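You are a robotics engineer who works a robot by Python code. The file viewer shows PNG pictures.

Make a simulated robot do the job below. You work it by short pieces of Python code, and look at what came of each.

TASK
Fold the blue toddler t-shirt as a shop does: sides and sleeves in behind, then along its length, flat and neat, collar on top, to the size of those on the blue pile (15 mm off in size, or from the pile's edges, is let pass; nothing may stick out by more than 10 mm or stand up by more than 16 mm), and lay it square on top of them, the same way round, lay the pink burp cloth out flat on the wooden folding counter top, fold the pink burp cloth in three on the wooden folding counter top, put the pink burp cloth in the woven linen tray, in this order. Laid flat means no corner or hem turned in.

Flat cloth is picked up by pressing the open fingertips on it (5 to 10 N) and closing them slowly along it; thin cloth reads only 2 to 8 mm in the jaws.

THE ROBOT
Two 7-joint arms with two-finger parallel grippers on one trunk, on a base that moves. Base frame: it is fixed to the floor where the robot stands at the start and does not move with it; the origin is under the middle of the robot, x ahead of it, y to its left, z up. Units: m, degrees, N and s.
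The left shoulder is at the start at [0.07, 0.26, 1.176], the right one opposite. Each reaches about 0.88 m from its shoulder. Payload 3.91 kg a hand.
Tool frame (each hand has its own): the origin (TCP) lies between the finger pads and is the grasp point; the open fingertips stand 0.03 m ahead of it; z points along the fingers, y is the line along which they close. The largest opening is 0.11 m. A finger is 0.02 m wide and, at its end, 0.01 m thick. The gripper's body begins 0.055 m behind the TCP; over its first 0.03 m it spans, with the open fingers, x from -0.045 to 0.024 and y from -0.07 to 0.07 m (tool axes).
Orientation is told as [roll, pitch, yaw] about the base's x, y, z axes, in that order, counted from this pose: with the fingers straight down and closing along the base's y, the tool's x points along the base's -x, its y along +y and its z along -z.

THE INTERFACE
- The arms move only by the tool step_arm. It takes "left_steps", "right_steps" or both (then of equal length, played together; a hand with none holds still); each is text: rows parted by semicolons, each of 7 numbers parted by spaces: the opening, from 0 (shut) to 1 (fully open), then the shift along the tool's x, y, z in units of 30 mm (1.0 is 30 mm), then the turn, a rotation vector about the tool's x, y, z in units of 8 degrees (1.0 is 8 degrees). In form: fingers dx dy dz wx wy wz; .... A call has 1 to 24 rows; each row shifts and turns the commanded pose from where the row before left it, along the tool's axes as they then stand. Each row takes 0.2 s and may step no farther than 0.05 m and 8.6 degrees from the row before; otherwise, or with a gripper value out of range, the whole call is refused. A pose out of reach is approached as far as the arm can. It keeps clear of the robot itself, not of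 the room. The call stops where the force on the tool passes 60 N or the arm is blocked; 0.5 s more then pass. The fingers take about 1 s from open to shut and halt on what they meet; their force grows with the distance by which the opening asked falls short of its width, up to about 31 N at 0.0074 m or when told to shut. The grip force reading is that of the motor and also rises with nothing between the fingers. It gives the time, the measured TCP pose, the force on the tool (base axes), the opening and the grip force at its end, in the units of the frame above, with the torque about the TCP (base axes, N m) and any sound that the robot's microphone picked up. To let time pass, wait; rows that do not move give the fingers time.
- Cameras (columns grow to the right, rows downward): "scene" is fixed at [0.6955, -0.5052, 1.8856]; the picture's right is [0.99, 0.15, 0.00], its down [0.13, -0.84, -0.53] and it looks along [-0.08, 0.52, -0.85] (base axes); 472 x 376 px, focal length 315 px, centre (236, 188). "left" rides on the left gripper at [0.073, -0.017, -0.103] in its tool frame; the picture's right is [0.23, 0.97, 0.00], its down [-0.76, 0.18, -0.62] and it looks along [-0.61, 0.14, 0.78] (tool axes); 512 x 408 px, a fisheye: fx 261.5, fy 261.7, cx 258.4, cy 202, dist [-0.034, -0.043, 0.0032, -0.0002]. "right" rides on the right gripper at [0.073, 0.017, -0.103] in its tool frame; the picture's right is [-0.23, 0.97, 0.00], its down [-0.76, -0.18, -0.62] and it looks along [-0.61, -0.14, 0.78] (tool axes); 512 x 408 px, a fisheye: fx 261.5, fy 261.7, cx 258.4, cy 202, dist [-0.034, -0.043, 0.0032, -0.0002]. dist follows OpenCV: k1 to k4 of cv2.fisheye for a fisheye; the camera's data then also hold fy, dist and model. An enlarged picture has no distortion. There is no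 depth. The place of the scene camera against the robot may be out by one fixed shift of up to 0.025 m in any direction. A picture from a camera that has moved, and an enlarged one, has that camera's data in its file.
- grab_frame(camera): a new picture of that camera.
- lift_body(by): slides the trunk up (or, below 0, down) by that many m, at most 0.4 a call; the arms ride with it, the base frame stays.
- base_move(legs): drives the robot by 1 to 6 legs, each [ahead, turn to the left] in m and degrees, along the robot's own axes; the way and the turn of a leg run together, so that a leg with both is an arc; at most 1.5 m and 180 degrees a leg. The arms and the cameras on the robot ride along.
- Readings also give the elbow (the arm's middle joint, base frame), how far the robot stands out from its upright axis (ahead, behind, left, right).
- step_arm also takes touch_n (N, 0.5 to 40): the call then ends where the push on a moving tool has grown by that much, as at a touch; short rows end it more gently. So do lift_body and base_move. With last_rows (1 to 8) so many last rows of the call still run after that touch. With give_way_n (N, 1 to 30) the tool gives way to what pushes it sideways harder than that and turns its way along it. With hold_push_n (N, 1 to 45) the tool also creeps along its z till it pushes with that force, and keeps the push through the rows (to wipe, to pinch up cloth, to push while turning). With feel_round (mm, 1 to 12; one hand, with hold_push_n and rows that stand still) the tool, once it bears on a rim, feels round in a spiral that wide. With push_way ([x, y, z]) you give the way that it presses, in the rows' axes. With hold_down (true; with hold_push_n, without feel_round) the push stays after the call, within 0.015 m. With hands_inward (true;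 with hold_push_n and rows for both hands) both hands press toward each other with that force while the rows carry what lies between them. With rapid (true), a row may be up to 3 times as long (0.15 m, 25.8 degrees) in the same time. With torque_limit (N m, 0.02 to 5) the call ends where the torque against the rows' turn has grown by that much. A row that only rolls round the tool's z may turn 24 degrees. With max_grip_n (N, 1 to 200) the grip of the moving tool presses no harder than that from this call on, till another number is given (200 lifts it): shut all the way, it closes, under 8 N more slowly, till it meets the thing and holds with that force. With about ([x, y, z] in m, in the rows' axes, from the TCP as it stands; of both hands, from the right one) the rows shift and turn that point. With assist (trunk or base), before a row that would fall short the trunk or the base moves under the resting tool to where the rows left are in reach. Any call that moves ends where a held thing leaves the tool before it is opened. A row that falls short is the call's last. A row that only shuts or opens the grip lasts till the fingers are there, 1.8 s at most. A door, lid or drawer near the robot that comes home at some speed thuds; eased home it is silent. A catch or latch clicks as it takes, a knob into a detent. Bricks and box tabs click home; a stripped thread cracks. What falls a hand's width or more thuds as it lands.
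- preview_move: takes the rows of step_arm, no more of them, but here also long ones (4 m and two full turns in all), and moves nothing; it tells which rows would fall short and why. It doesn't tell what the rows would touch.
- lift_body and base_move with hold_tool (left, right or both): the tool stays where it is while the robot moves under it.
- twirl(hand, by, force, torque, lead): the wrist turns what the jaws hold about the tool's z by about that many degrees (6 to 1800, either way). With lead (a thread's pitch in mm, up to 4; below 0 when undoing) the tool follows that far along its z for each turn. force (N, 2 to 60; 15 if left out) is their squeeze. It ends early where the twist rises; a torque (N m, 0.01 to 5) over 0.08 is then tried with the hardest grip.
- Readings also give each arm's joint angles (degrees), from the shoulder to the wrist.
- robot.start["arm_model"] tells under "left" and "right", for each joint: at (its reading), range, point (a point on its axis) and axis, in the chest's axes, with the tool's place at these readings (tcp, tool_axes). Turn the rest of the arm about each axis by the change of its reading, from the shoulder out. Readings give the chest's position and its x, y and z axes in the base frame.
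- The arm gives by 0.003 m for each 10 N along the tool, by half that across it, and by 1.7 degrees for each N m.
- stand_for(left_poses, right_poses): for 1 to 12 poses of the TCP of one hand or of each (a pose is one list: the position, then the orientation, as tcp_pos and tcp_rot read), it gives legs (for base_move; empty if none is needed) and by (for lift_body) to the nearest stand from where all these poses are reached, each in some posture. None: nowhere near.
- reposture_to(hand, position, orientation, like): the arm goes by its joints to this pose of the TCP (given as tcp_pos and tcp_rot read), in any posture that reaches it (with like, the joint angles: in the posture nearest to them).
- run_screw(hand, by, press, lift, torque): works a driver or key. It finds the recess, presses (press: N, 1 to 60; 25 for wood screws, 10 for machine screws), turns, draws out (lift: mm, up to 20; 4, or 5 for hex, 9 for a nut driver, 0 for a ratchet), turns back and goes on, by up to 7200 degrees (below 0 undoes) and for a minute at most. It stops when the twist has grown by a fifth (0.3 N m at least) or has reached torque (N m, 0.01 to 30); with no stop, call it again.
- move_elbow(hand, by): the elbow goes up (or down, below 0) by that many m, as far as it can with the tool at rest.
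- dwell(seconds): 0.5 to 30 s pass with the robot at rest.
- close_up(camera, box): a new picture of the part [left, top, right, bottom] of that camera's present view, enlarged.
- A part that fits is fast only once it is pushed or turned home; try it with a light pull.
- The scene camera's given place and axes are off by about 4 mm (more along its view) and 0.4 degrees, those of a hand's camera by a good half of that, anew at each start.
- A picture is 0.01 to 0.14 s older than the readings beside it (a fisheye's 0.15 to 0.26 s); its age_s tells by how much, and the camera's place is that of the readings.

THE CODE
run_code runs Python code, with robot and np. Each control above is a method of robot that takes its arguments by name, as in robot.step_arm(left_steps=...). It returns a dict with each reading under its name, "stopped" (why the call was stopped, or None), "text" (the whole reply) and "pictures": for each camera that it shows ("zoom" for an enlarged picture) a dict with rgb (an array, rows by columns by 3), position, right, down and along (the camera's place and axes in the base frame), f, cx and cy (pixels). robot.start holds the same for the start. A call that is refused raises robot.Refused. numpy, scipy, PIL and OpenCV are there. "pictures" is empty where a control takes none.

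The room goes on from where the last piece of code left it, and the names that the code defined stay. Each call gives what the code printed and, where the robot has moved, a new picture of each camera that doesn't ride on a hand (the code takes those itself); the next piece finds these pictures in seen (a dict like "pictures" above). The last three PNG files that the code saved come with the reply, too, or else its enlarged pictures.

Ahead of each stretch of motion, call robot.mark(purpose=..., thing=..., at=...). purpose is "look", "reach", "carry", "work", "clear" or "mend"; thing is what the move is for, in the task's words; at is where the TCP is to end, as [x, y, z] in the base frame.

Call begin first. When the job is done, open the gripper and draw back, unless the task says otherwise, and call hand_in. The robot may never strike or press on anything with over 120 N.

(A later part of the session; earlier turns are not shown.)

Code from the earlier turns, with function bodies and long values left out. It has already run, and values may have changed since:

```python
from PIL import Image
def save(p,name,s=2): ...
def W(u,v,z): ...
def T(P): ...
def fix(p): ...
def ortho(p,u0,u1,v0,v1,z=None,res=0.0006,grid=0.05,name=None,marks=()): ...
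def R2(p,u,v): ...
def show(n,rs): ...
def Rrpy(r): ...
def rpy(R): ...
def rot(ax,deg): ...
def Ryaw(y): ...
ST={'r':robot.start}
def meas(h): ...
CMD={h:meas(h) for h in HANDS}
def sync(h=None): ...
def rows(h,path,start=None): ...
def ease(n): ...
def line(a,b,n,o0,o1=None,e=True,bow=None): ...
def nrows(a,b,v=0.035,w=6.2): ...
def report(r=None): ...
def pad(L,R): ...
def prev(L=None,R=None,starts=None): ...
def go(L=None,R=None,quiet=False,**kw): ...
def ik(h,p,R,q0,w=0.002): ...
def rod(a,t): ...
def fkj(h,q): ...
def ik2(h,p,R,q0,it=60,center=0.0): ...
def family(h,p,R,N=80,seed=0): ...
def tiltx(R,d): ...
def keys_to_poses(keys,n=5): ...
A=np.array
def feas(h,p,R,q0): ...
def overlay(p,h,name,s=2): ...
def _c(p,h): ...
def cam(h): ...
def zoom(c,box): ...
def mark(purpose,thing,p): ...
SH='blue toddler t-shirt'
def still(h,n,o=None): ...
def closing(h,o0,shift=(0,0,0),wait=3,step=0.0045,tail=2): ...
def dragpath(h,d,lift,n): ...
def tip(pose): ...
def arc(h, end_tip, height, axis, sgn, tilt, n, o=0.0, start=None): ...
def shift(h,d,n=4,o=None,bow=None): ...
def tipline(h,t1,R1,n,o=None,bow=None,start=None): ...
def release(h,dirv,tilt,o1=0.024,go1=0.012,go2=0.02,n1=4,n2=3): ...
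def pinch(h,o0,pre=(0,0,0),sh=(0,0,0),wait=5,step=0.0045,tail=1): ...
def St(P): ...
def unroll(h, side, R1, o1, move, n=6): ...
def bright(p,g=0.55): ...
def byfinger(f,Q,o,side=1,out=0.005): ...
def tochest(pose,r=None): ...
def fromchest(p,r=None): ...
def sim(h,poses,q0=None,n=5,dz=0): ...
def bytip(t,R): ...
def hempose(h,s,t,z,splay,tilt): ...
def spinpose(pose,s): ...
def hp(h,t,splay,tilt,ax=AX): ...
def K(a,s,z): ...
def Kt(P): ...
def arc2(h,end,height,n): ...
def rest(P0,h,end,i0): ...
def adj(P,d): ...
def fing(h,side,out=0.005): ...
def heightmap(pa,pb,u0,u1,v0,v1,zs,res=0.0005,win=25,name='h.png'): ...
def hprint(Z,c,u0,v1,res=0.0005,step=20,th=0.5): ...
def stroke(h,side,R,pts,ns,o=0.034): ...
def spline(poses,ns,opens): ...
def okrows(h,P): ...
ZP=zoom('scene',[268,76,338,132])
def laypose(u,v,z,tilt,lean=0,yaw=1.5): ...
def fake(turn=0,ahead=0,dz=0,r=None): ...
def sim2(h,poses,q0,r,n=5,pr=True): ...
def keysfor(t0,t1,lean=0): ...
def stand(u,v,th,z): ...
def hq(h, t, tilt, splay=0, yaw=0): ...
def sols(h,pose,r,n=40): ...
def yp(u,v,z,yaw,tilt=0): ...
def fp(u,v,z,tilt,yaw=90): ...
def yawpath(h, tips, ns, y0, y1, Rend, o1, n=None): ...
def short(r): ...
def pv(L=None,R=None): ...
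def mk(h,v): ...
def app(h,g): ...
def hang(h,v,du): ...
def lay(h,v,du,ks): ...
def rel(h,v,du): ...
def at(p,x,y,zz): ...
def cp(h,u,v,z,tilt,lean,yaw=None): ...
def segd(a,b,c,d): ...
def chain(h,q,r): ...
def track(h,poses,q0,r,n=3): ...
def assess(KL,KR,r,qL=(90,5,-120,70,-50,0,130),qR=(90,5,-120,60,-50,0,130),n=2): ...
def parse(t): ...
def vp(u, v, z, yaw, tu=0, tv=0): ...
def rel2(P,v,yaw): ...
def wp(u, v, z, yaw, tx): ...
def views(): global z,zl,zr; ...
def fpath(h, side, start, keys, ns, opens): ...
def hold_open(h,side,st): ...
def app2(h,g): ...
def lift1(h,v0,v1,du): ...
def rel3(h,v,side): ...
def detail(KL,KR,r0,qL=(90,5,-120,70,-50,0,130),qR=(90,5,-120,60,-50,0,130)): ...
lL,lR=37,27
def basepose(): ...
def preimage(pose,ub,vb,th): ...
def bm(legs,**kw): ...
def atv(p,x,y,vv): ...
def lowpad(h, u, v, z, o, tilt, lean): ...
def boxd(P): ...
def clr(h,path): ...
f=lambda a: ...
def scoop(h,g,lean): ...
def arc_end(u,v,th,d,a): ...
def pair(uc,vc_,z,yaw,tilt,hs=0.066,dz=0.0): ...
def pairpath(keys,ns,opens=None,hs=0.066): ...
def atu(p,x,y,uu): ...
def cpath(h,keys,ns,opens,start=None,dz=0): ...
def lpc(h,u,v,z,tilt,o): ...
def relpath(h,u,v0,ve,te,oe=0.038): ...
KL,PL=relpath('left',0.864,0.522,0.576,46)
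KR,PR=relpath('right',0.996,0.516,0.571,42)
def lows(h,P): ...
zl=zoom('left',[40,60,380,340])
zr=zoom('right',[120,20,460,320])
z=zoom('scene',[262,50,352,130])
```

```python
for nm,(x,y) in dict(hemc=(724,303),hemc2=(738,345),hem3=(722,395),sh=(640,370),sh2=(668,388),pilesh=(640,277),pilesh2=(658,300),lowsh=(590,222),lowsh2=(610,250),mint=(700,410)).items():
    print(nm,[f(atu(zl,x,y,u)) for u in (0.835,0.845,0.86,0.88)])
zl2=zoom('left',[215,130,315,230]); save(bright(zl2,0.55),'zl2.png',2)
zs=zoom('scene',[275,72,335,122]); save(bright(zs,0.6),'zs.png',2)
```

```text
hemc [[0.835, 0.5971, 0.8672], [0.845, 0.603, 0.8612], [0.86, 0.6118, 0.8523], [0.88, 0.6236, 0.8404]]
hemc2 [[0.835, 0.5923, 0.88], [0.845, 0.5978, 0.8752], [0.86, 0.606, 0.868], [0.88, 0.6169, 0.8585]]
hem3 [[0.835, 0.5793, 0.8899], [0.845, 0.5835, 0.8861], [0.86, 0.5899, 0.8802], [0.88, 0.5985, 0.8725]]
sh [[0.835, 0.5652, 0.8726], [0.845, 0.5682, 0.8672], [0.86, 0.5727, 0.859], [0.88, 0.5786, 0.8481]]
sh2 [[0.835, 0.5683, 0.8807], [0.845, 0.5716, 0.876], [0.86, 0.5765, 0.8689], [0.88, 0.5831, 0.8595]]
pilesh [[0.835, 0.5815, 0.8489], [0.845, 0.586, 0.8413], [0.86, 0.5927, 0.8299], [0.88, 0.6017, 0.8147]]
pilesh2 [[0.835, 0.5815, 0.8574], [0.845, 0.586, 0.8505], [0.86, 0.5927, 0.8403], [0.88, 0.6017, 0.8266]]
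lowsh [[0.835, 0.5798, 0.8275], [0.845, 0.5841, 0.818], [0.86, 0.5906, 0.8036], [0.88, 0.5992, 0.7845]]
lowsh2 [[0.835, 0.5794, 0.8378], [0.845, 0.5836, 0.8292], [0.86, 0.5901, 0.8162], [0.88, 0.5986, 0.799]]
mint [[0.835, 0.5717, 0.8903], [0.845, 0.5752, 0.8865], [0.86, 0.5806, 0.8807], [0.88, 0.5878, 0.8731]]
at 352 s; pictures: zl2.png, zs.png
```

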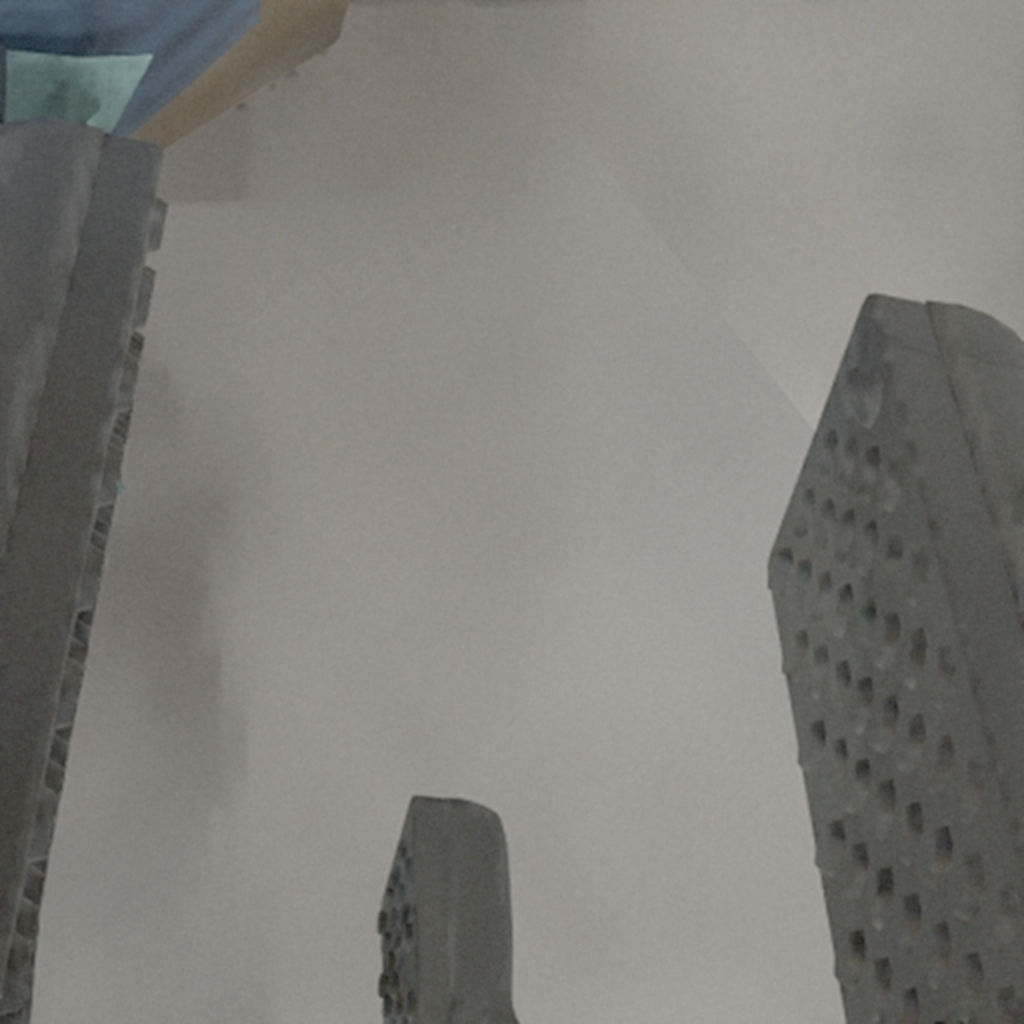

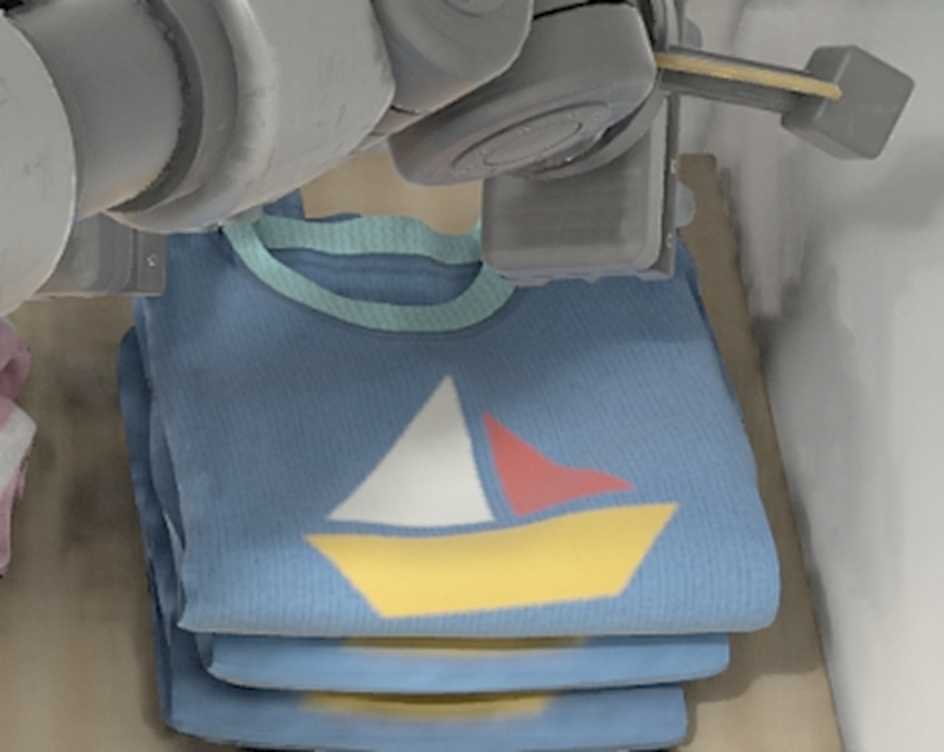

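```python
KL2=[CMD['left'],KL[-1],vp(0.835,0.505,1.01,0,8,16)]
KR2=[CMD['right'],KR[-1],cp('right',0.93,0.43,1.01,22,22,yaw=165),vp(0.72,0.30,1.04,105,0,5)]
PL=spline(KL2,[3,12],[0.038,0.038,0.04]); PR=spline(KR2,[3,5,9],[0.038,0.038,0.04,0.04])
print(okrows('left',PL),okrows('right',PR),pv(PL,PR))
detail(KL2+[KL2[-1]],KR2,ST['r'],ST['r']['left_joint angles'],ST['r']['right_joint angles'])
```

```text
(np.float64(0.0173), np.float64(3.58)) (np.float64(0.0444), np.float64(6.95)) OK
{'eL': 0.0002, 'eR': 0.0002, 'mL': 7.0, 'mR': 8.0, 'd': -0.019, 'wall': 0.024}
left [  86   -2 -113   69  -71  -51  125] 0.0001 elbow [0.56 0.59 1.19] umax fing 0.873 vmax upper 0.656 zmin body 0.893
left [  95   -6 -122   72  -74  -42  134] 0.0001 elbow [0.57 0.57 1.24] umax fing 0.873 vmax upper 0.637 zmin body 0.933
left [ 109  -16 -128   51  -72   24  132] 0.0002 elbow [0.57 0.5  1.33] umax body 0.867 vmax upper 0.564 zmin body 1.057
left [ 110  -16 -128   51  -72   25  132] 0.0002 elbow [0.57 0.5  1.33] umax body 0.867 vmax upper 0.564 zmin body 1.057
right [  80  -15 -133   14  -17   16    8] 0.0002 elbow [0.68 0.26 1.15] umax cam 1.026 vmax body 0.602 zmin body 0.898
right [  86   -8 -116   30  -24    5   -3] 0.0001 elbow [0.71 0.23 1.19] umax cam 1.026 vmax body 0.599 zmin body 0.938
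right [ 102   13 -106   75  -58   -6   16] 0.0 elbow [0.77 0.1  1.3 ] umax cam 0.972 vmax body 0.478 zmin body 1.035
right [ 119   20 -111  114  -65   18  103] 0.0 elbow [0.74 0.04 1.4 ] umax upper 0.809 vmax body 0.35 zmin body 1.103
at 352 s; pictures: scene
```

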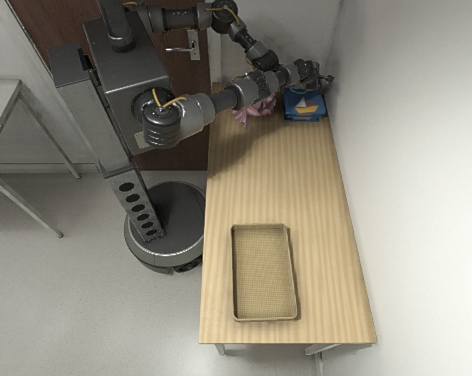

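```python
SC=T(A([0.6955,-0.5052,1.8856]))
def vis(h,q,r,pts):
    c=chain(h,q,r); return round(min(segd(SC,A(P),x[0],x[1])-x[2] for x in c for P in pts),3)
pilepts=[(0.84,0.41,0.87),(0.84,0.6,0.87),(1.01,0.6,0.87)]; burp=[(0.62,0.4,0.85),(0.7,0.5,0.85),(0.8,0.6,0.85),(0.62,0.58,0.85)]
for e in [(0.66,0.28,1.0,90,0,20),(0.66,0.28,1.0,60,15,20),(0.64,0.2,1.0,60,10,10),(0.62,0.10,1.0,60,0,0),(0.62,0.0,1.0,30,0,0),(0.66,0.33,1.0,90,25,10),(0.6,-0.1,1.0,30,0,0),(0.66,0.30,0.98,45,30,10)]:
    K=KR2[:3]+[vp(*e)]
    tr=track('right',K,ST['r']['right_joint angles'],ST['r'],4); q,er,m=tr[-1]
    print(e,np.round(q),round(er,4),round(m),'elbow',np.round(chain('right',q,ST['r'])[0][1],2),'vis pile',vis('right',q,ST['r'],pilepts),'burp',vis('right',q,ST['r'],burp))
```

```text
(0.66, 0.28, 1.0, 90, 0, 20) [ 110.   31. -106.  136.  -58.   -4.  128.] 0.0001 8 elbow [ 0.77 -0.02  1.34] vis pile -0.01 burp -0.018
(0.66, 0.28, 1.0, 60, 15, 20) [ 138.    1. -146.  143.  -21.  -25.  172.] 0.0001 0 elbow [0.65 0.13 1.49] vis pile 0.091 burp -0.023
(0.64, 0.2, 1.0, 60, 10, 10) [ 140.    9. -147.  144.  -26.   -8.  165.] 0.024 0 elbow [0.66 0.07 1.5 ] vis pile 0.064 burp -0.003
(0.62, 0.1, 1.0, 60, 0, 0) [ 138.   26. -147.  144.  -39.   10.  151.] 0.039 0 elbow [ 0.7  -0.03  1.47] vis pile 0.002 burp -0.033
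(0.62, 0.0, 1.0, 30, 0, 0) [ 143.   56. -147.  144.  -62.   16.  159.] 0.0587 0 elbow [ 0.67 -0.21  1.39] vis pile 0.008 burp -0.003
(0.66, 0.33, 1.0, 90, 25, 10) [ 125.   -6. -118.  134.  -64.  -12.  160.] 0.0001 10 elbow [0.67 0.19 1.43] vis pile 0.086 burp -0.014
(0.6, -0.1, 1.0, 30, 0, 0) [ 151.   77. -147.  144.  -84.   19.  144.] 0.0731 0 elbow [ 0.62 -0.3   1.3 ] vis pile 0.057 burp 0.037
(0.66, 0.3, 0.98, 45, 30, 10) [100.  17. -97. 130. -84. -17. 172.] 0.0895 0 elbow [0.77 0.08 1.29] vis pile -0.014 burp -0.028
at 352 s; pictures: none, as the robot has not moved
```

```python
KL2=[CMD['left'],KL[-1],vp(0.875,0.51,1.03,0,22,20)]
KR2=[CMD['right'],KR[-1],cp('right',0.96,0.40,1.01,22,22,yaw=165),vp(0.83,0.29,1.03,130,20,20),vp(0.69,0.32,1.01,95,22,18)]
PL=spline(KL2,[3,15],[0.038,0.038,0.04]); PR=spline(KR2,[3,5,5,5],[0.038,0.038,0.04,0.04,0.04])
def assessP(PL,PR,r=None,step=2):
    r=r or ST['r']; PL,PR=pad(PL,PR)
    KL_=[CMD['left']]+[(p,R) for p,R,o in (PL or still('left',len(PR)))[step-1::step]]; KR_=[CMD['right']]+[(p,R) for p,R,o in (PR or still('right',len(PL)))[step-1::step]]
    s_,a,b=assess(KL_,KR_,r,r['left_joint angles'],r['right_joint angles'],n=1)
    print({k:float(v) for k,v in s_.items()},'end q',np.round(a[-1][0]),np.round(b[-1][0]),'elbows',np.round(chain('left',a[-1][0],r)[0][1],2),np.round(chain('right',b[-1][0],r)[0][1],2))
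    return a,b
print(okrows('left',PL),okrows('right',PR),pv(PL,PR)); a,b=assessP(PL,PR)
print(vis('right',b[-1][0],ST['r'],pilepts),vis('left',a[-1][0],ST['r'],pilepts))
```

```text
(np.float64(0.0173), np.float64(2.11)) (np.float64(0.0489), np.float64(6.88)) OK
{'eL': 0.0001, 'eR': 0.0002, 'mL': 10.0, 'mR': 8.0, 'd': -0.003, 'wall': 0.024} end q [ 109.  -12. -120.   58.  -69.    4.  134.] [ 122.    8. -118.  136.  -62.  -19.  146.] elbows [0.56 0.53 1.33] [0.72 0.11 1.42]
0.048 0.078
at 352 s; pictures: scene
```

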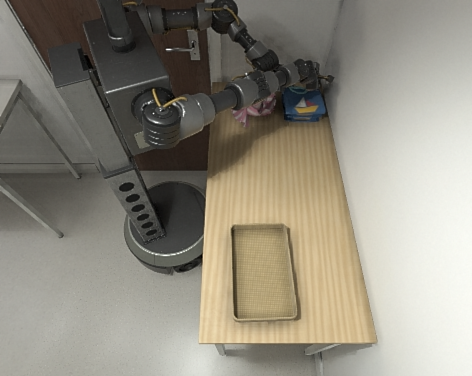

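```python
mark('clear',SH,PL[-1][0]); go(PL,PR)
zs=zoom('scene',[268,68,338,130]); save(bright(zs,0.65),'zs.png',2)
zl=zoom('left',[90,0,400,220]); save(bright(zl,0.55),'zl.png',2)
o1=ortho(zl,0.80,1.05,0.38,0.64,z=0.868,res=0.0004,grid=0.02,name='oa.png'); o2=ortho(zs,0.80,1.05,0.38,0.64,z=0.868,res=0.0004,grid=0.02,name='ob.png')
save(bright(np.hstack([A(Image.open('oa.png')),A(Image.open('ob.png'))]),0.6),'o.png',1.3)
```

```text
t 357.0 stopped None
left uvz [0.8635 0.5005 1.0556] rot [21.3, -20.5, 0.8] err [-0.2  0.1 -0.5] F [0.2 0.7 1.2] open 0.0391 grip 0.1 elbow [0.57 0.54 1.32] q [105.9, -10.4, -111.4, 55.5, -75.1, -2.5, 129.2]
right uvz [0.6791 0.3133 1.0367] rot [-23.3, -16.0, 103.5] err [0.3 1.9 0.2] F [-0.3 -0.1  0.7] open 0.0398 grip 0.1 elbow [0.74 0.11 1.39] q [116.9, 10.1, -110.6, 136.0, -69.9, -18.6, 145.8]
at 357 s; pictures: scene, oa.png, ob.png, o.png
```

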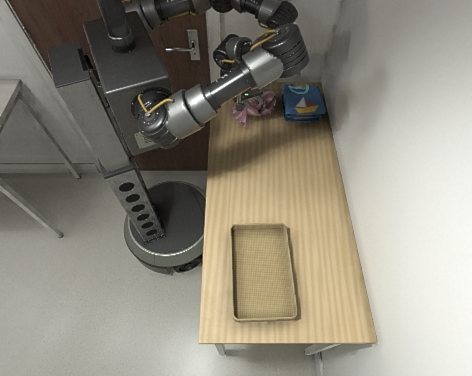

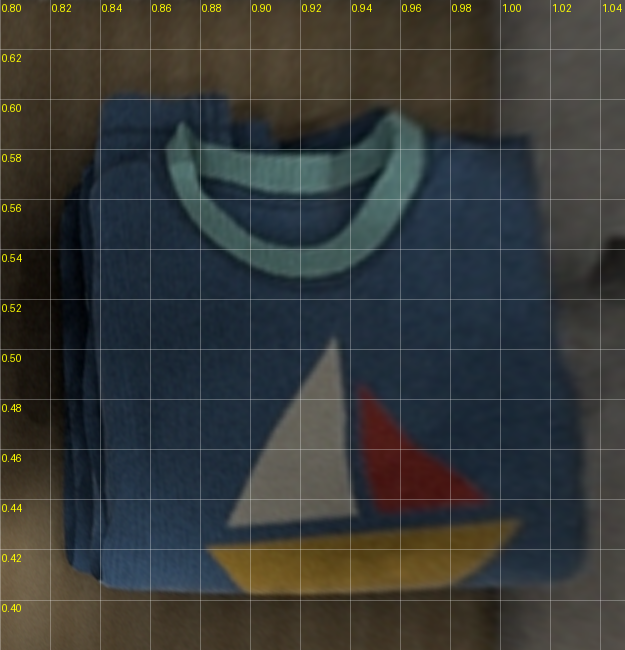

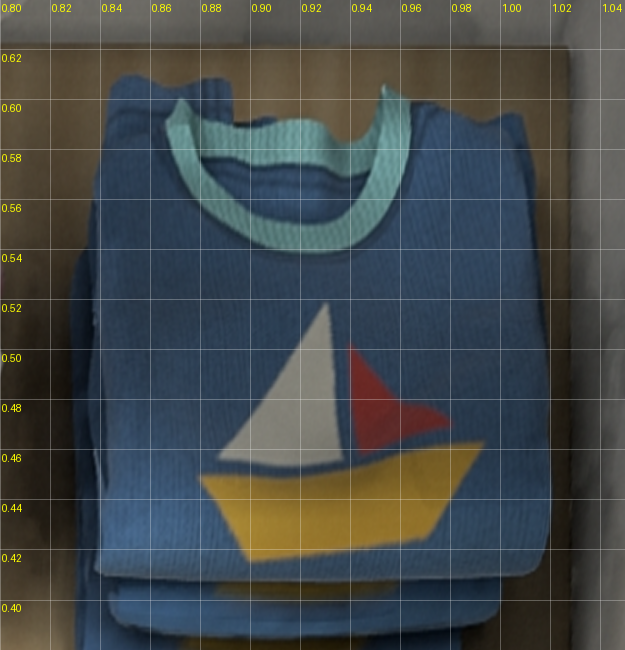

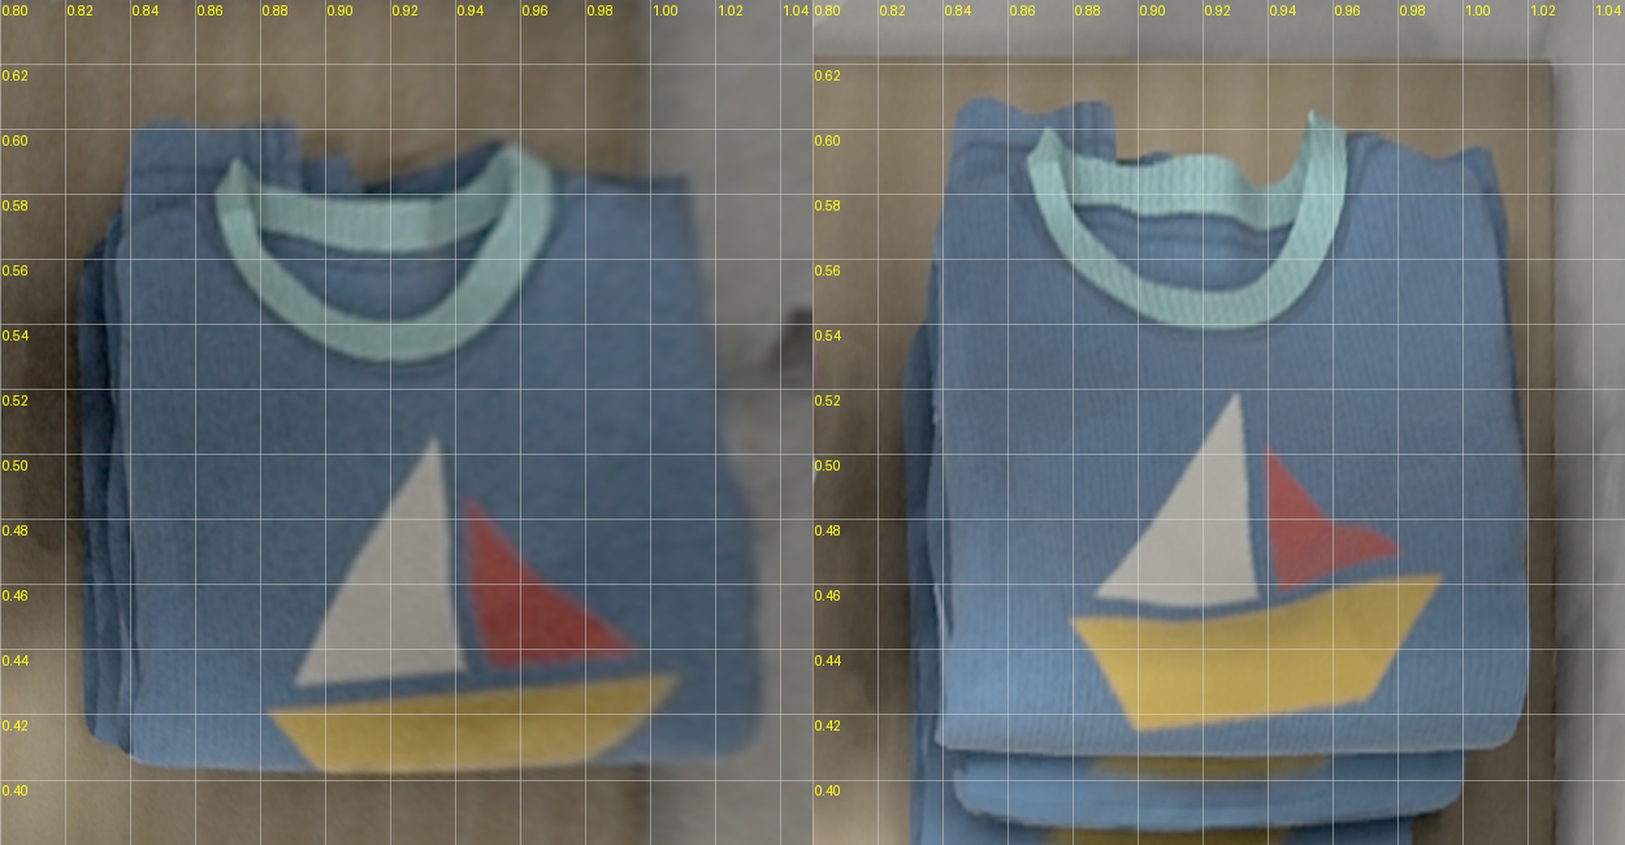

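```python
def oray(p,u,v,z0):
    o=A(fix(p)['position'],float); d=W(u,v,z0)-o; return o,d/np.linalg.norm(d)
pts=dict(boatTL=((0.882,0.421),(0.879,0.450)),boatTR=((1.009,0.432),(0.994,0.463)),sailBL=((0.891,0.429),(0.887,0.456)),sailBR=((0.944,0.434),(0.937,0.456)),redBR=((0.997,0.439),(0.981,0.470)),sailtop=((0.934,0.505),(0.931,0.519)),redtop=((0.944,0.486),(0.940,0.502)),
 collar=((0.922,0.529),(0.922,0.539)),tipL=((0.873,0.591),(0.872,0.600)),tipR=((0.958,0.595),(0.954,0.606)),hemc=((0.842,0.602),(0.846,0.609)),hem2=((0.891,0.602),(0.892,0.608)),shR=((1.012,0.585),(1.008,0.594)),backcollar=((0.92,0.578),(0.92,0.592)),boatBL=((0.897,0.403),(0.899,0.415)))
for k,(a,b) in pts.items(): show(k,[oray(zl,*a,0.868),oray(zs,*b,0.868)])
save(bright(zl,0.55),'zl.png',2); save(bright(zs,0.6),'zs.png',2)
rr=cam('right'); save(bright(rr,0.6),'r.png',2)
```

```text
boatTL [0.8716 0.4249 0.8911] [0.0014 0.0014]
boatTR [0.9838 0.4352 0.8934] [0.0009 0.0009]
sailBL [0.88   0.432  0.8901] [0.0011 0.0011]
sailBR [0.9306 0.4361 0.8863] [0.0006 0.0006]
redBR [0.9712 0.4414 0.8945] [0.0003 0.0003]
sailtop [0.9258 0.5031 0.8812] [0.0012 0.0012]
redtop [0.9343 0.4849 0.8824] [0.0012 0.0012]
collar [0.9178 0.5273 0.8769] [0.0016 0.0016]
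tipL [0.8682 0.5851 0.8798] [0.0009 0.0009]
tipR [0.9487 0.5888 0.881 ] [0.0013 0.0013]
hemc [0.8421 0.599  0.875 ] [0.0024 0.0024]
hem2 [0.8892 0.5995 0.8739] [0.0014 0.0014]
shR [1.0034 0.5811 0.8775] [0.0012 0.0012]
backcollar [0.9138 0.5732 0.8815] [0.0025 0.0025]
boatBL [0.8946 0.4052 0.8763] [0.0021 0.0021]
at 357 s; pictures: zl.png, zs.png, r.png
```

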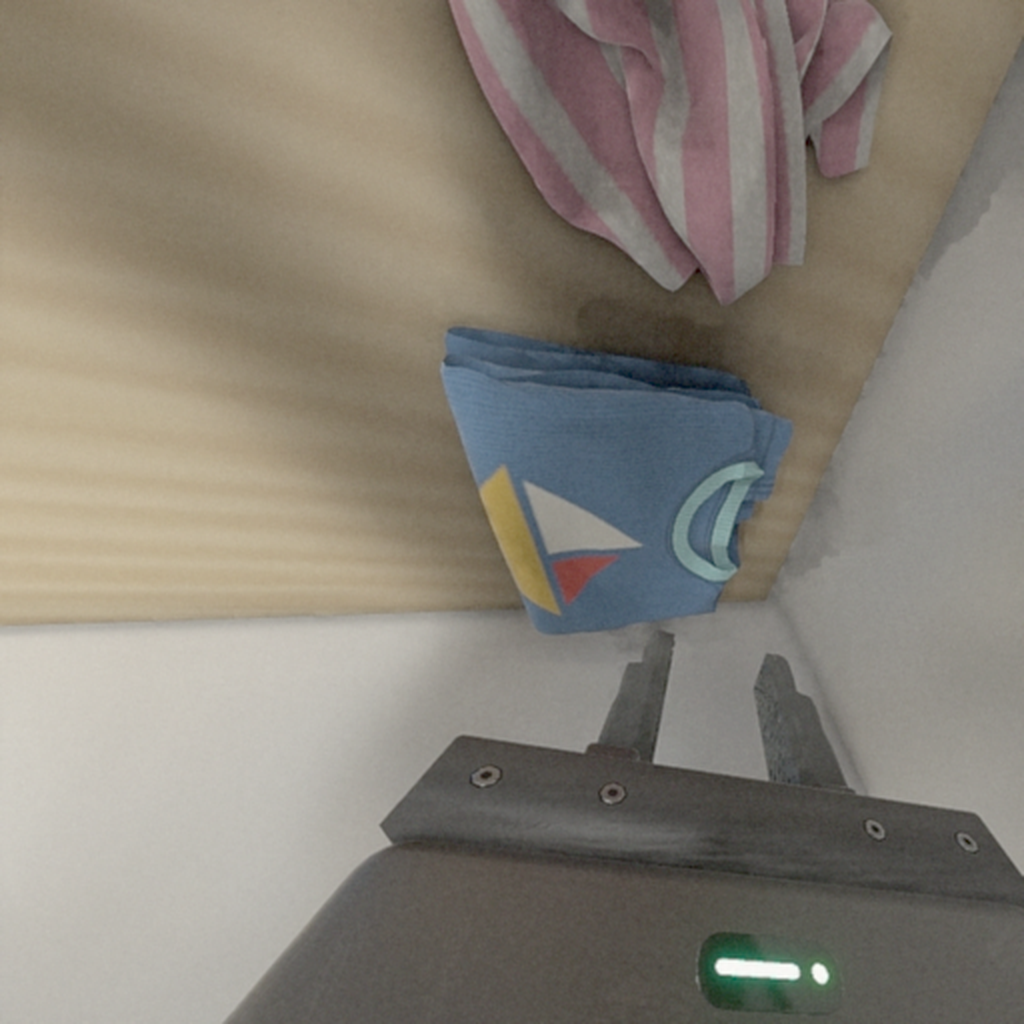

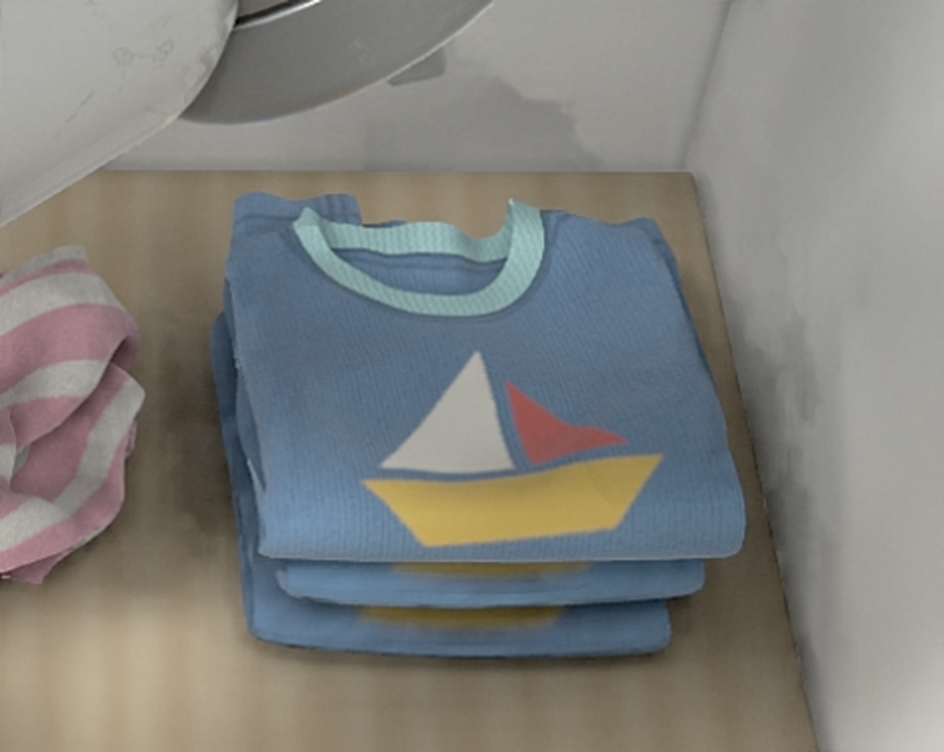

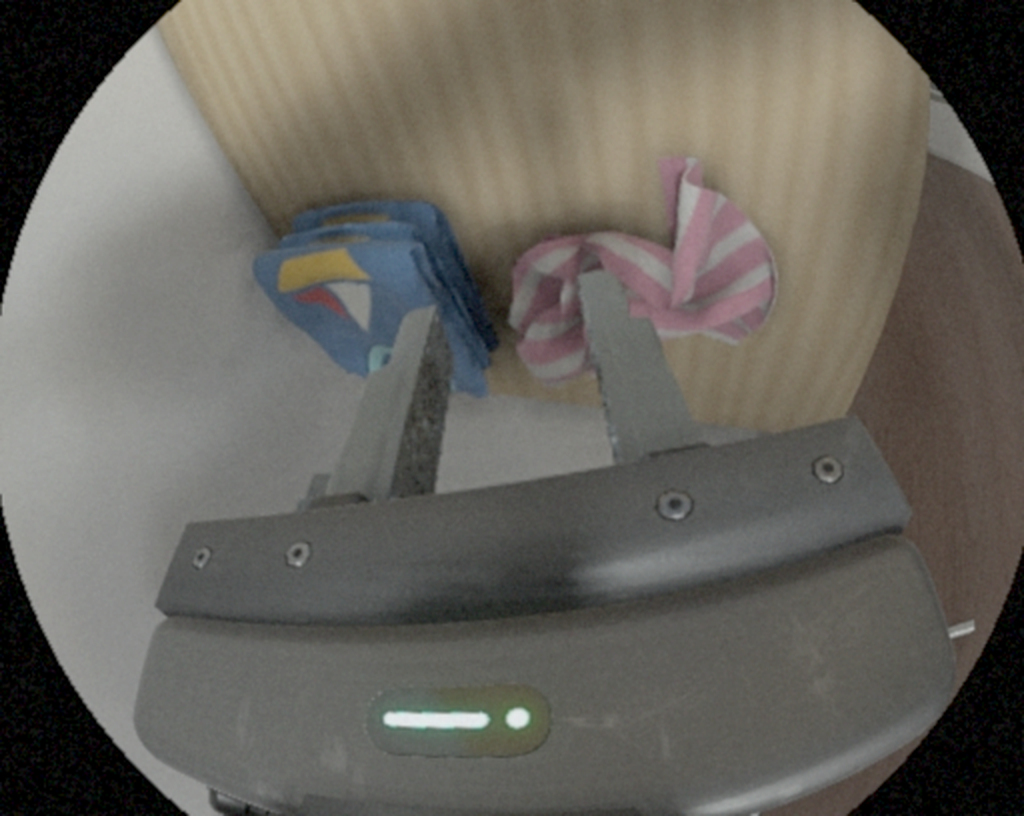

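```python
def ray2(a,b):
    A_,B_=W(*a),W(*b); d=A_-B_; return B_,d/np.linalg.norm(d)
show('pile tipR',[ray2((0.993,0.635,0.825),(0.962,0.605,0.853)),R2(ZP,541,141)])
show('pile shR',[ray2((1.044,0.614,0.825),(1.007,0.587,0.853)),R2(ZP,670,183)])
for nm,(x,y) in dict(tipL=(288,154),tipR=(541,141),shL=(205,192),shR=(670,183),sailtop=(457,318),collar=(420,270),boatTL=(333,463),boatTR=(648,455),boatB=(490,532),back=(440,176)).items():
    print(nm,[f(at(ZP,x,y,zz)) for zz in (0.852,0.858,0.864)])
zr=zoom('right',[115,90,265,210]); save(bright(zr,0.55),'zr.png',2)
zl2=zoom('left',[160,35,340,150]); save(bright(zl2,0.55),'zl2.png',2)
```

```text
pile tipR [0.9665 0.6101 0.8501] [0.0014 0.0014]
pile shR [1.0105 0.5896 0.8504] [0. 0.]
tipL [[0.874, 0.603, 0.852], [0.873, 0.596, 0.858], [0.871, 0.589, 0.864]]
tipR [[0.966, 0.61, 0.852], [0.964, 0.603, 0.858], [0.962, 0.596, 0.864]]
shL [[0.843, 0.583, 0.852], [0.842, 0.576, 0.858], [0.84, 0.569, 0.864]]
shR [[1.01, 0.588, 0.852], [1.008, 0.581, 0.858], [1.005, 0.574, 0.864]]
sailtop [[0.926, 0.519, 0.852], [0.924, 0.512, 0.858], [0.922, 0.505, 0.864]]
collar [[0.916, 0.543, 0.852], [0.914, 0.536, 0.858], [0.912, 0.529, 0.864]]
boatTL [[0.876, 0.448, 0.852], [0.874, 0.442, 0.858], [0.873, 0.436, 0.864]]
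boatTR [[0.984, 0.452, 0.852], [0.982, 0.446, 0.858], [0.979, 0.439, 0.864]]
boatB [[0.926, 0.416, 0.852], [0.924, 0.41, 0.858], [0.922, 0.404, 0.864]]
back [[0.928, 0.591, 0.852], [0.926, 0.584, 0.858], [0.924, 0.577, 0.864]]
at 357 s; pictures: zr.png, zl2.png
```

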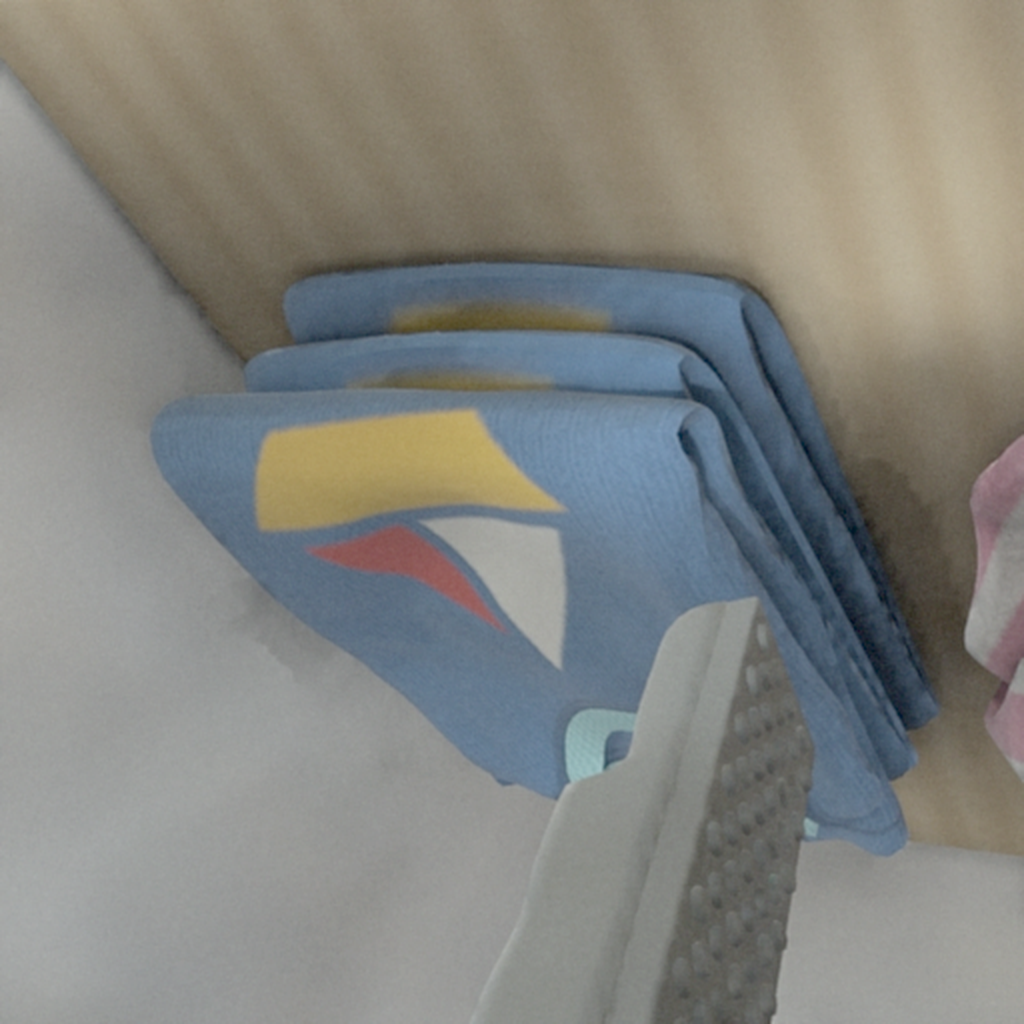

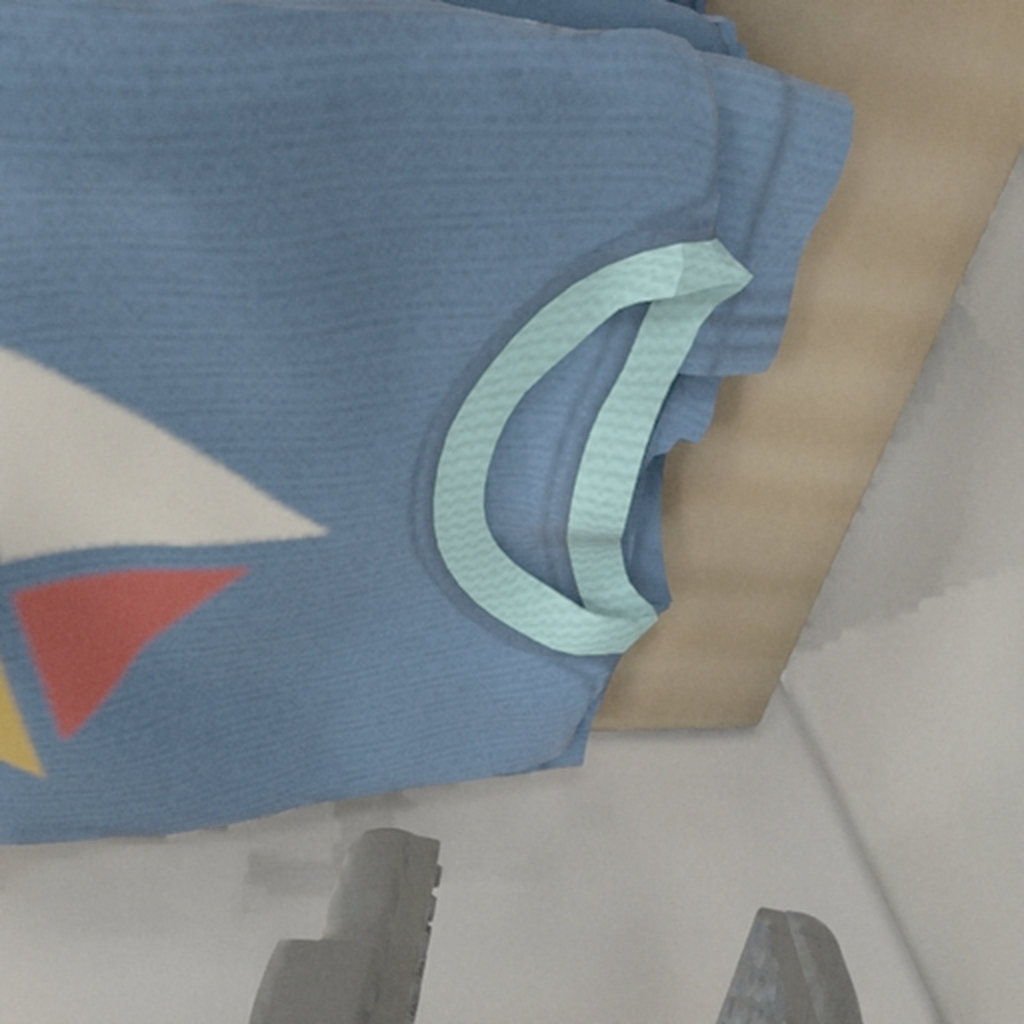

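```python
tv_=28
KR=[CMD['right'],vp(0.83,0.43,0.985,93,10,24),vp(0.919,0.522,0.915,90,0,tv_),vp(0.921,0.528,0.872,90,0,tv_)]
KL=[CMD['left'],vp(0.755,0.53,1.03,0,24,22)]
PR=spline(KR,[6,5,4],[0.04,0.08,0.10,0.10]); PL=line(KL[0],KL[1],8,0.04); PL+=[PL[-1]]*7
P2=line(KR[-1],vp(0.924,0.548,0.872,90,0,tv_),5,0.10)
print(okrows('right',PR),pv(PL+[PL[-1]]*5,PR+P2)); a,b=assessP(PL+[PL[-1]]*5,PR+P2)
```

```text
(np.float64(0.0365), np.float64(2.3)) right hand would fall short: row 18, 19 (row 18: joint 3 at its end (1 is at the shoulder); short by 0.007 m and 0.0 degrees; the 
{'eL': 0.0001, 'eR': 0.0235, 'mL': 11.0, 'mR': 0.0, 'd': -0.016, 'wall': 0.029} end q [ 119.    0. -121.  102.  -69.   -6.  160.] [  77.  -18. -147.    2.  -19.   58.  101.] elbows [0.52 0.6  1.4 ] [0.67 0.26 1.12]
at 357 s; pictures: scene
```

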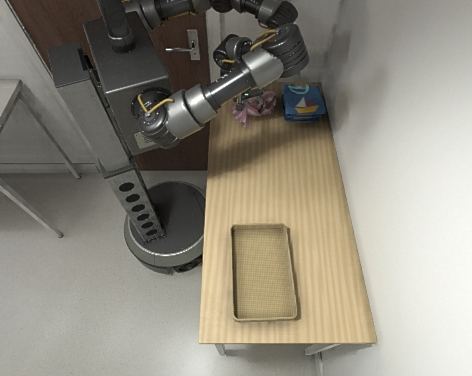

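```python
for tv_,v0,eL in [(38,0.525,(0.755,0.53,1.03,0,24,22)),(38,0.525,(0.76,0.53,1.02,-15,24,15)),(38,0.525,(0.74,0.50,1.02,-30,24,5)),(40,0.528,(0.76,0.52,1.02,-10,30,20))]:
    KR=[CMD['right'],vp(0.83,0.42,0.985,93,10,28),vp(0.919,v0-0.008,0.915,90,0,tv_),vp(0.921,v0,0.8735,90,0,tv_)]
    KL=[CMD['left'],vp(*eL)]
    PR=spline(KR,[6,5,4],[0.04,0.08,0.10,0.10]); PL=line(KL[0],KL[1],8,0.04); PL+=[PL[-1]]*7
    P2=line(KR[-1],vp(0.924,v0+0.02,0.8735,90,0,tv_),5,0.10)
    print(okrows('right',PR),pv(PL+[PL[-1]]*5,PR+P2)); a,b=assessP(PL+[PL[-1]]*5,PR+P2)
```

```text
(np.float64(0.0369), np.float64(2.93)) OK
{'eL': 0.0001, 'eR': 0.0001, 'mL': 11.0, 'mR': 8.0, 'd': -0.002, 'wall': 0.029} end q [ 119.    0. -121.  102.  -69.   -6.  160.] [  82.   -7. -125.   23.  -24.   39.   86.] elbows [0.52 0.6  1.4 ] [0.71 0.22 1.16]
(np.float64(0.0369), np.float64(2.93)) OK
{'eL': 0.0001, 'eR': 0.0001, 'mL': 11.0, 'mR': 8.0, 'd': 0.004, 'wall': -0.001} end q [ 117.    5. -120.  101.  -64.   -6.  143.] [  82.   -7. -125.   23.  -24.   39.   86.] elbows [0.51 0.63 1.39] [0.71 0.22 1.16]
(np.float64(0.0369), np.float64(2.93)) OK
{'eL': 0.0001, 'eR': 0.0001, 'mL': 11.0, 'mR': 8.0, 'd': 0.009, 'wall': -0.03} end q [ 116.   10. -116.  107.  -60.   -5.  131.] [  82.   -7. -125.   23.  -24.   39.   86.] elbows [0.5  0.65 1.38] [0.71 0.22 1.16]
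(np.float64(0.0373), np.float64(3.22)) OK
{'eL': 0.0001, 'eR': 0.0001, 'mL': 11.0, 'mR': 8.0, 'd': -0.007, 'wall': 0.019} end q [ 118.    2. -121.  106.  -66.  -15.  153.] [  82.   -6. -122.   23.  -24.   37.   84.] elbows [0.52 0.61 1.39] [0.72 0.21 1.16]
at 357 s; pictures: scene
```

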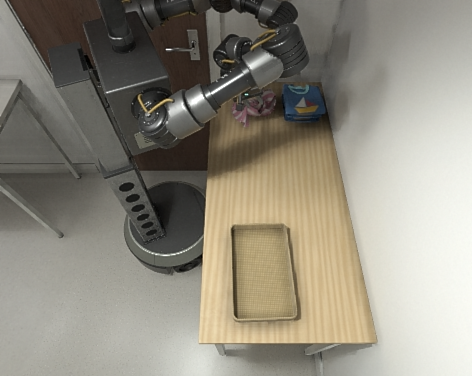

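```python
tv_,v0=38,0.525
KR=[CMD['right'],vp(0.83,0.42,0.985,93,10,28),vp(0.919,v0-0.008,0.915,90,0,tv_),vp(0.921,v0,0.8735,90,0,tv_)]
for eL in [(0.785,0.525,1.05,0,20,22),(0.77,0.52,1.04,3,16,22),(0.76,0.52,1.04,3,12,22)]:
    KL=[CMD['left'],vp(*eL)]
    PR=spline(KR,[6,5,4],[0.04,0.08,0.10,0.10]); PL=line(KL[0],KL[1],8,0.04); PL+=[PL[-1]]*7
    P2=line(KR[-1],vp(0.924,v0+0.02,0.8735,90,0,tv_),5,0.10)
    print(okrows('right',PR),pv(PL+[PL[-1]]*5,PR+P2)); a,b=assessP(PL+[PL[-1]]*5,PR+P2)
```

```text
(np.float64(0.0369), np.float64(2.93)) OK
{'eL': 0.0001, 'eR': 0.0001, 'mL': 11.0, 'mR': 8.0, 'd': 0.002, 'wall': 0.04} end q [ 120.   -4. -123.   89.  -68.    4.  153.] [  82.   -7. -125.   23.  -24.   39.   86.] elbows [0.53 0.57 1.4 ] [0.71 0.22 1.16]
(np.float64(0.0369), np.float64(2.93)) OK
{'eL': 0.0001, 'eR': 0.0001, 'mL': 11.0, 'mR': 8.0, 'd': -0.005, 'wall': 0.04} end q [ 120.   -5. -123.   89.  -69.    8.  157.] [  82.   -7. -125.   23.  -24.   39.   86.] elbows [0.53 0.56 1.4 ] [0.71 0.22 1.16]
(np.float64(0.0369), np.float64(2.93)) OK
{'eL': 0.0001, 'eR': 0.0001, 'mL': 11.0, 'mR': 8.0, 'd': -0.005, 'wall': 0.04} end q [ 121.   -7. -125.   87.  -69.   13.  156.] [  82.   -7. -125.   23.  -24.   39.   86.] elbows [0.53 0.55 1.4 ] [0.71 0.22 1.16]
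at 357 s; pictures: scene
```

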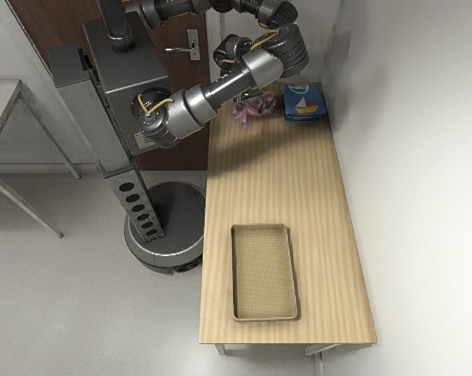

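```python
KL=[CMD['left'],vp(0.785,0.525,1.05,0,20,22)]
PL=line(KL[0],KL[1],8,0.04); PL+=[PL[-1]]*7
mark('reach',SH,PR[-1][0]); go(PL,PR)
def pileview(tag=''):
    global zl,zr
    zl=zoom('left',[130,40,350,260]); ortho(zl,0.80,1.05,0.38,0.64,z=0.876,res=0.0004,grid=0.02,name='oa.png')
    zr=zoom('right',[90,0,430,300]); 
    save(bright(A(Image.open('oa.png')),0.55),'o%s.png'%tag,1.4); save(bright(zr,0.55),'zr%s.png'%tag,2)
pileview('0')
mark('work',SH,vp(0.923,v0+0.009,0.8735,90,0,tv_)[0]); go(None,line(CMD['right'],vp(0.923,v0+0.009,0.8735,90,0,tv_),3,0.10))
pileview('1')
save(np.hstack([A(Image.open('o0.png')),A(Image.open('o1.png'))]),'o.png',1); save(np.hstack([A(Image.open('zr0.png')),A(Image.open('zr1.png'))]),'zr.png',0.85); save(bright(zl,0.55),'zl.png',2)
```

```text
t 360.5 stopped None
left uvz [0.7742 0.5141 1.0758] rot [23.1, -18.5, 1.1] err [-0.5 -0.4 -0.3] F [0.2 0.6 1.3] open 0.0391 grip 0.1 elbow [0.53 0.58 1.39] q [117.1, -2.4, -117.1, 87.6, -73.7, 0.9, 150.4]
right uvz [0.9207 0.5073 0.899 ] rot [-0.3, -37.7, 98.8] err [-0.3  0.8  1.9] F [-0.9 -1.   4.2] open 0.0986 grip 0.0 elbow [0.73 0.19 1.17] q [83.0, -1.5, -112.2, 32.0, -34.2, 29.3, 75.0]
t 361.6 stopped None
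left uvz [0.7744 0.5137 1.076 ] rot [23.1, -18.5, 1.1] err [-0.4 -0.8 -0.1] F [0.5 0.7 1.2] open 0.0391 grip 0.2 elbow [0.53 0.58 1.39] q [117.2, -2.4, -117.1, 87.7, -73.7, 0.9, 150.4]
right uvz [0.9232 0.5163 0.899 ] rot [-0.3, -37.7, 98.8] err [0.2 0.8 1.9] F [-0.8 -1.9  4.2] open 0.0986 grip 0.1 elbow [0.72 0.21 1.17] q [82.8, -4.8, -117.0, 26.4, -31.4, 33.8, 78.1]
at 362 s; pictures: scene, o.png, zr.png, zl.png
```

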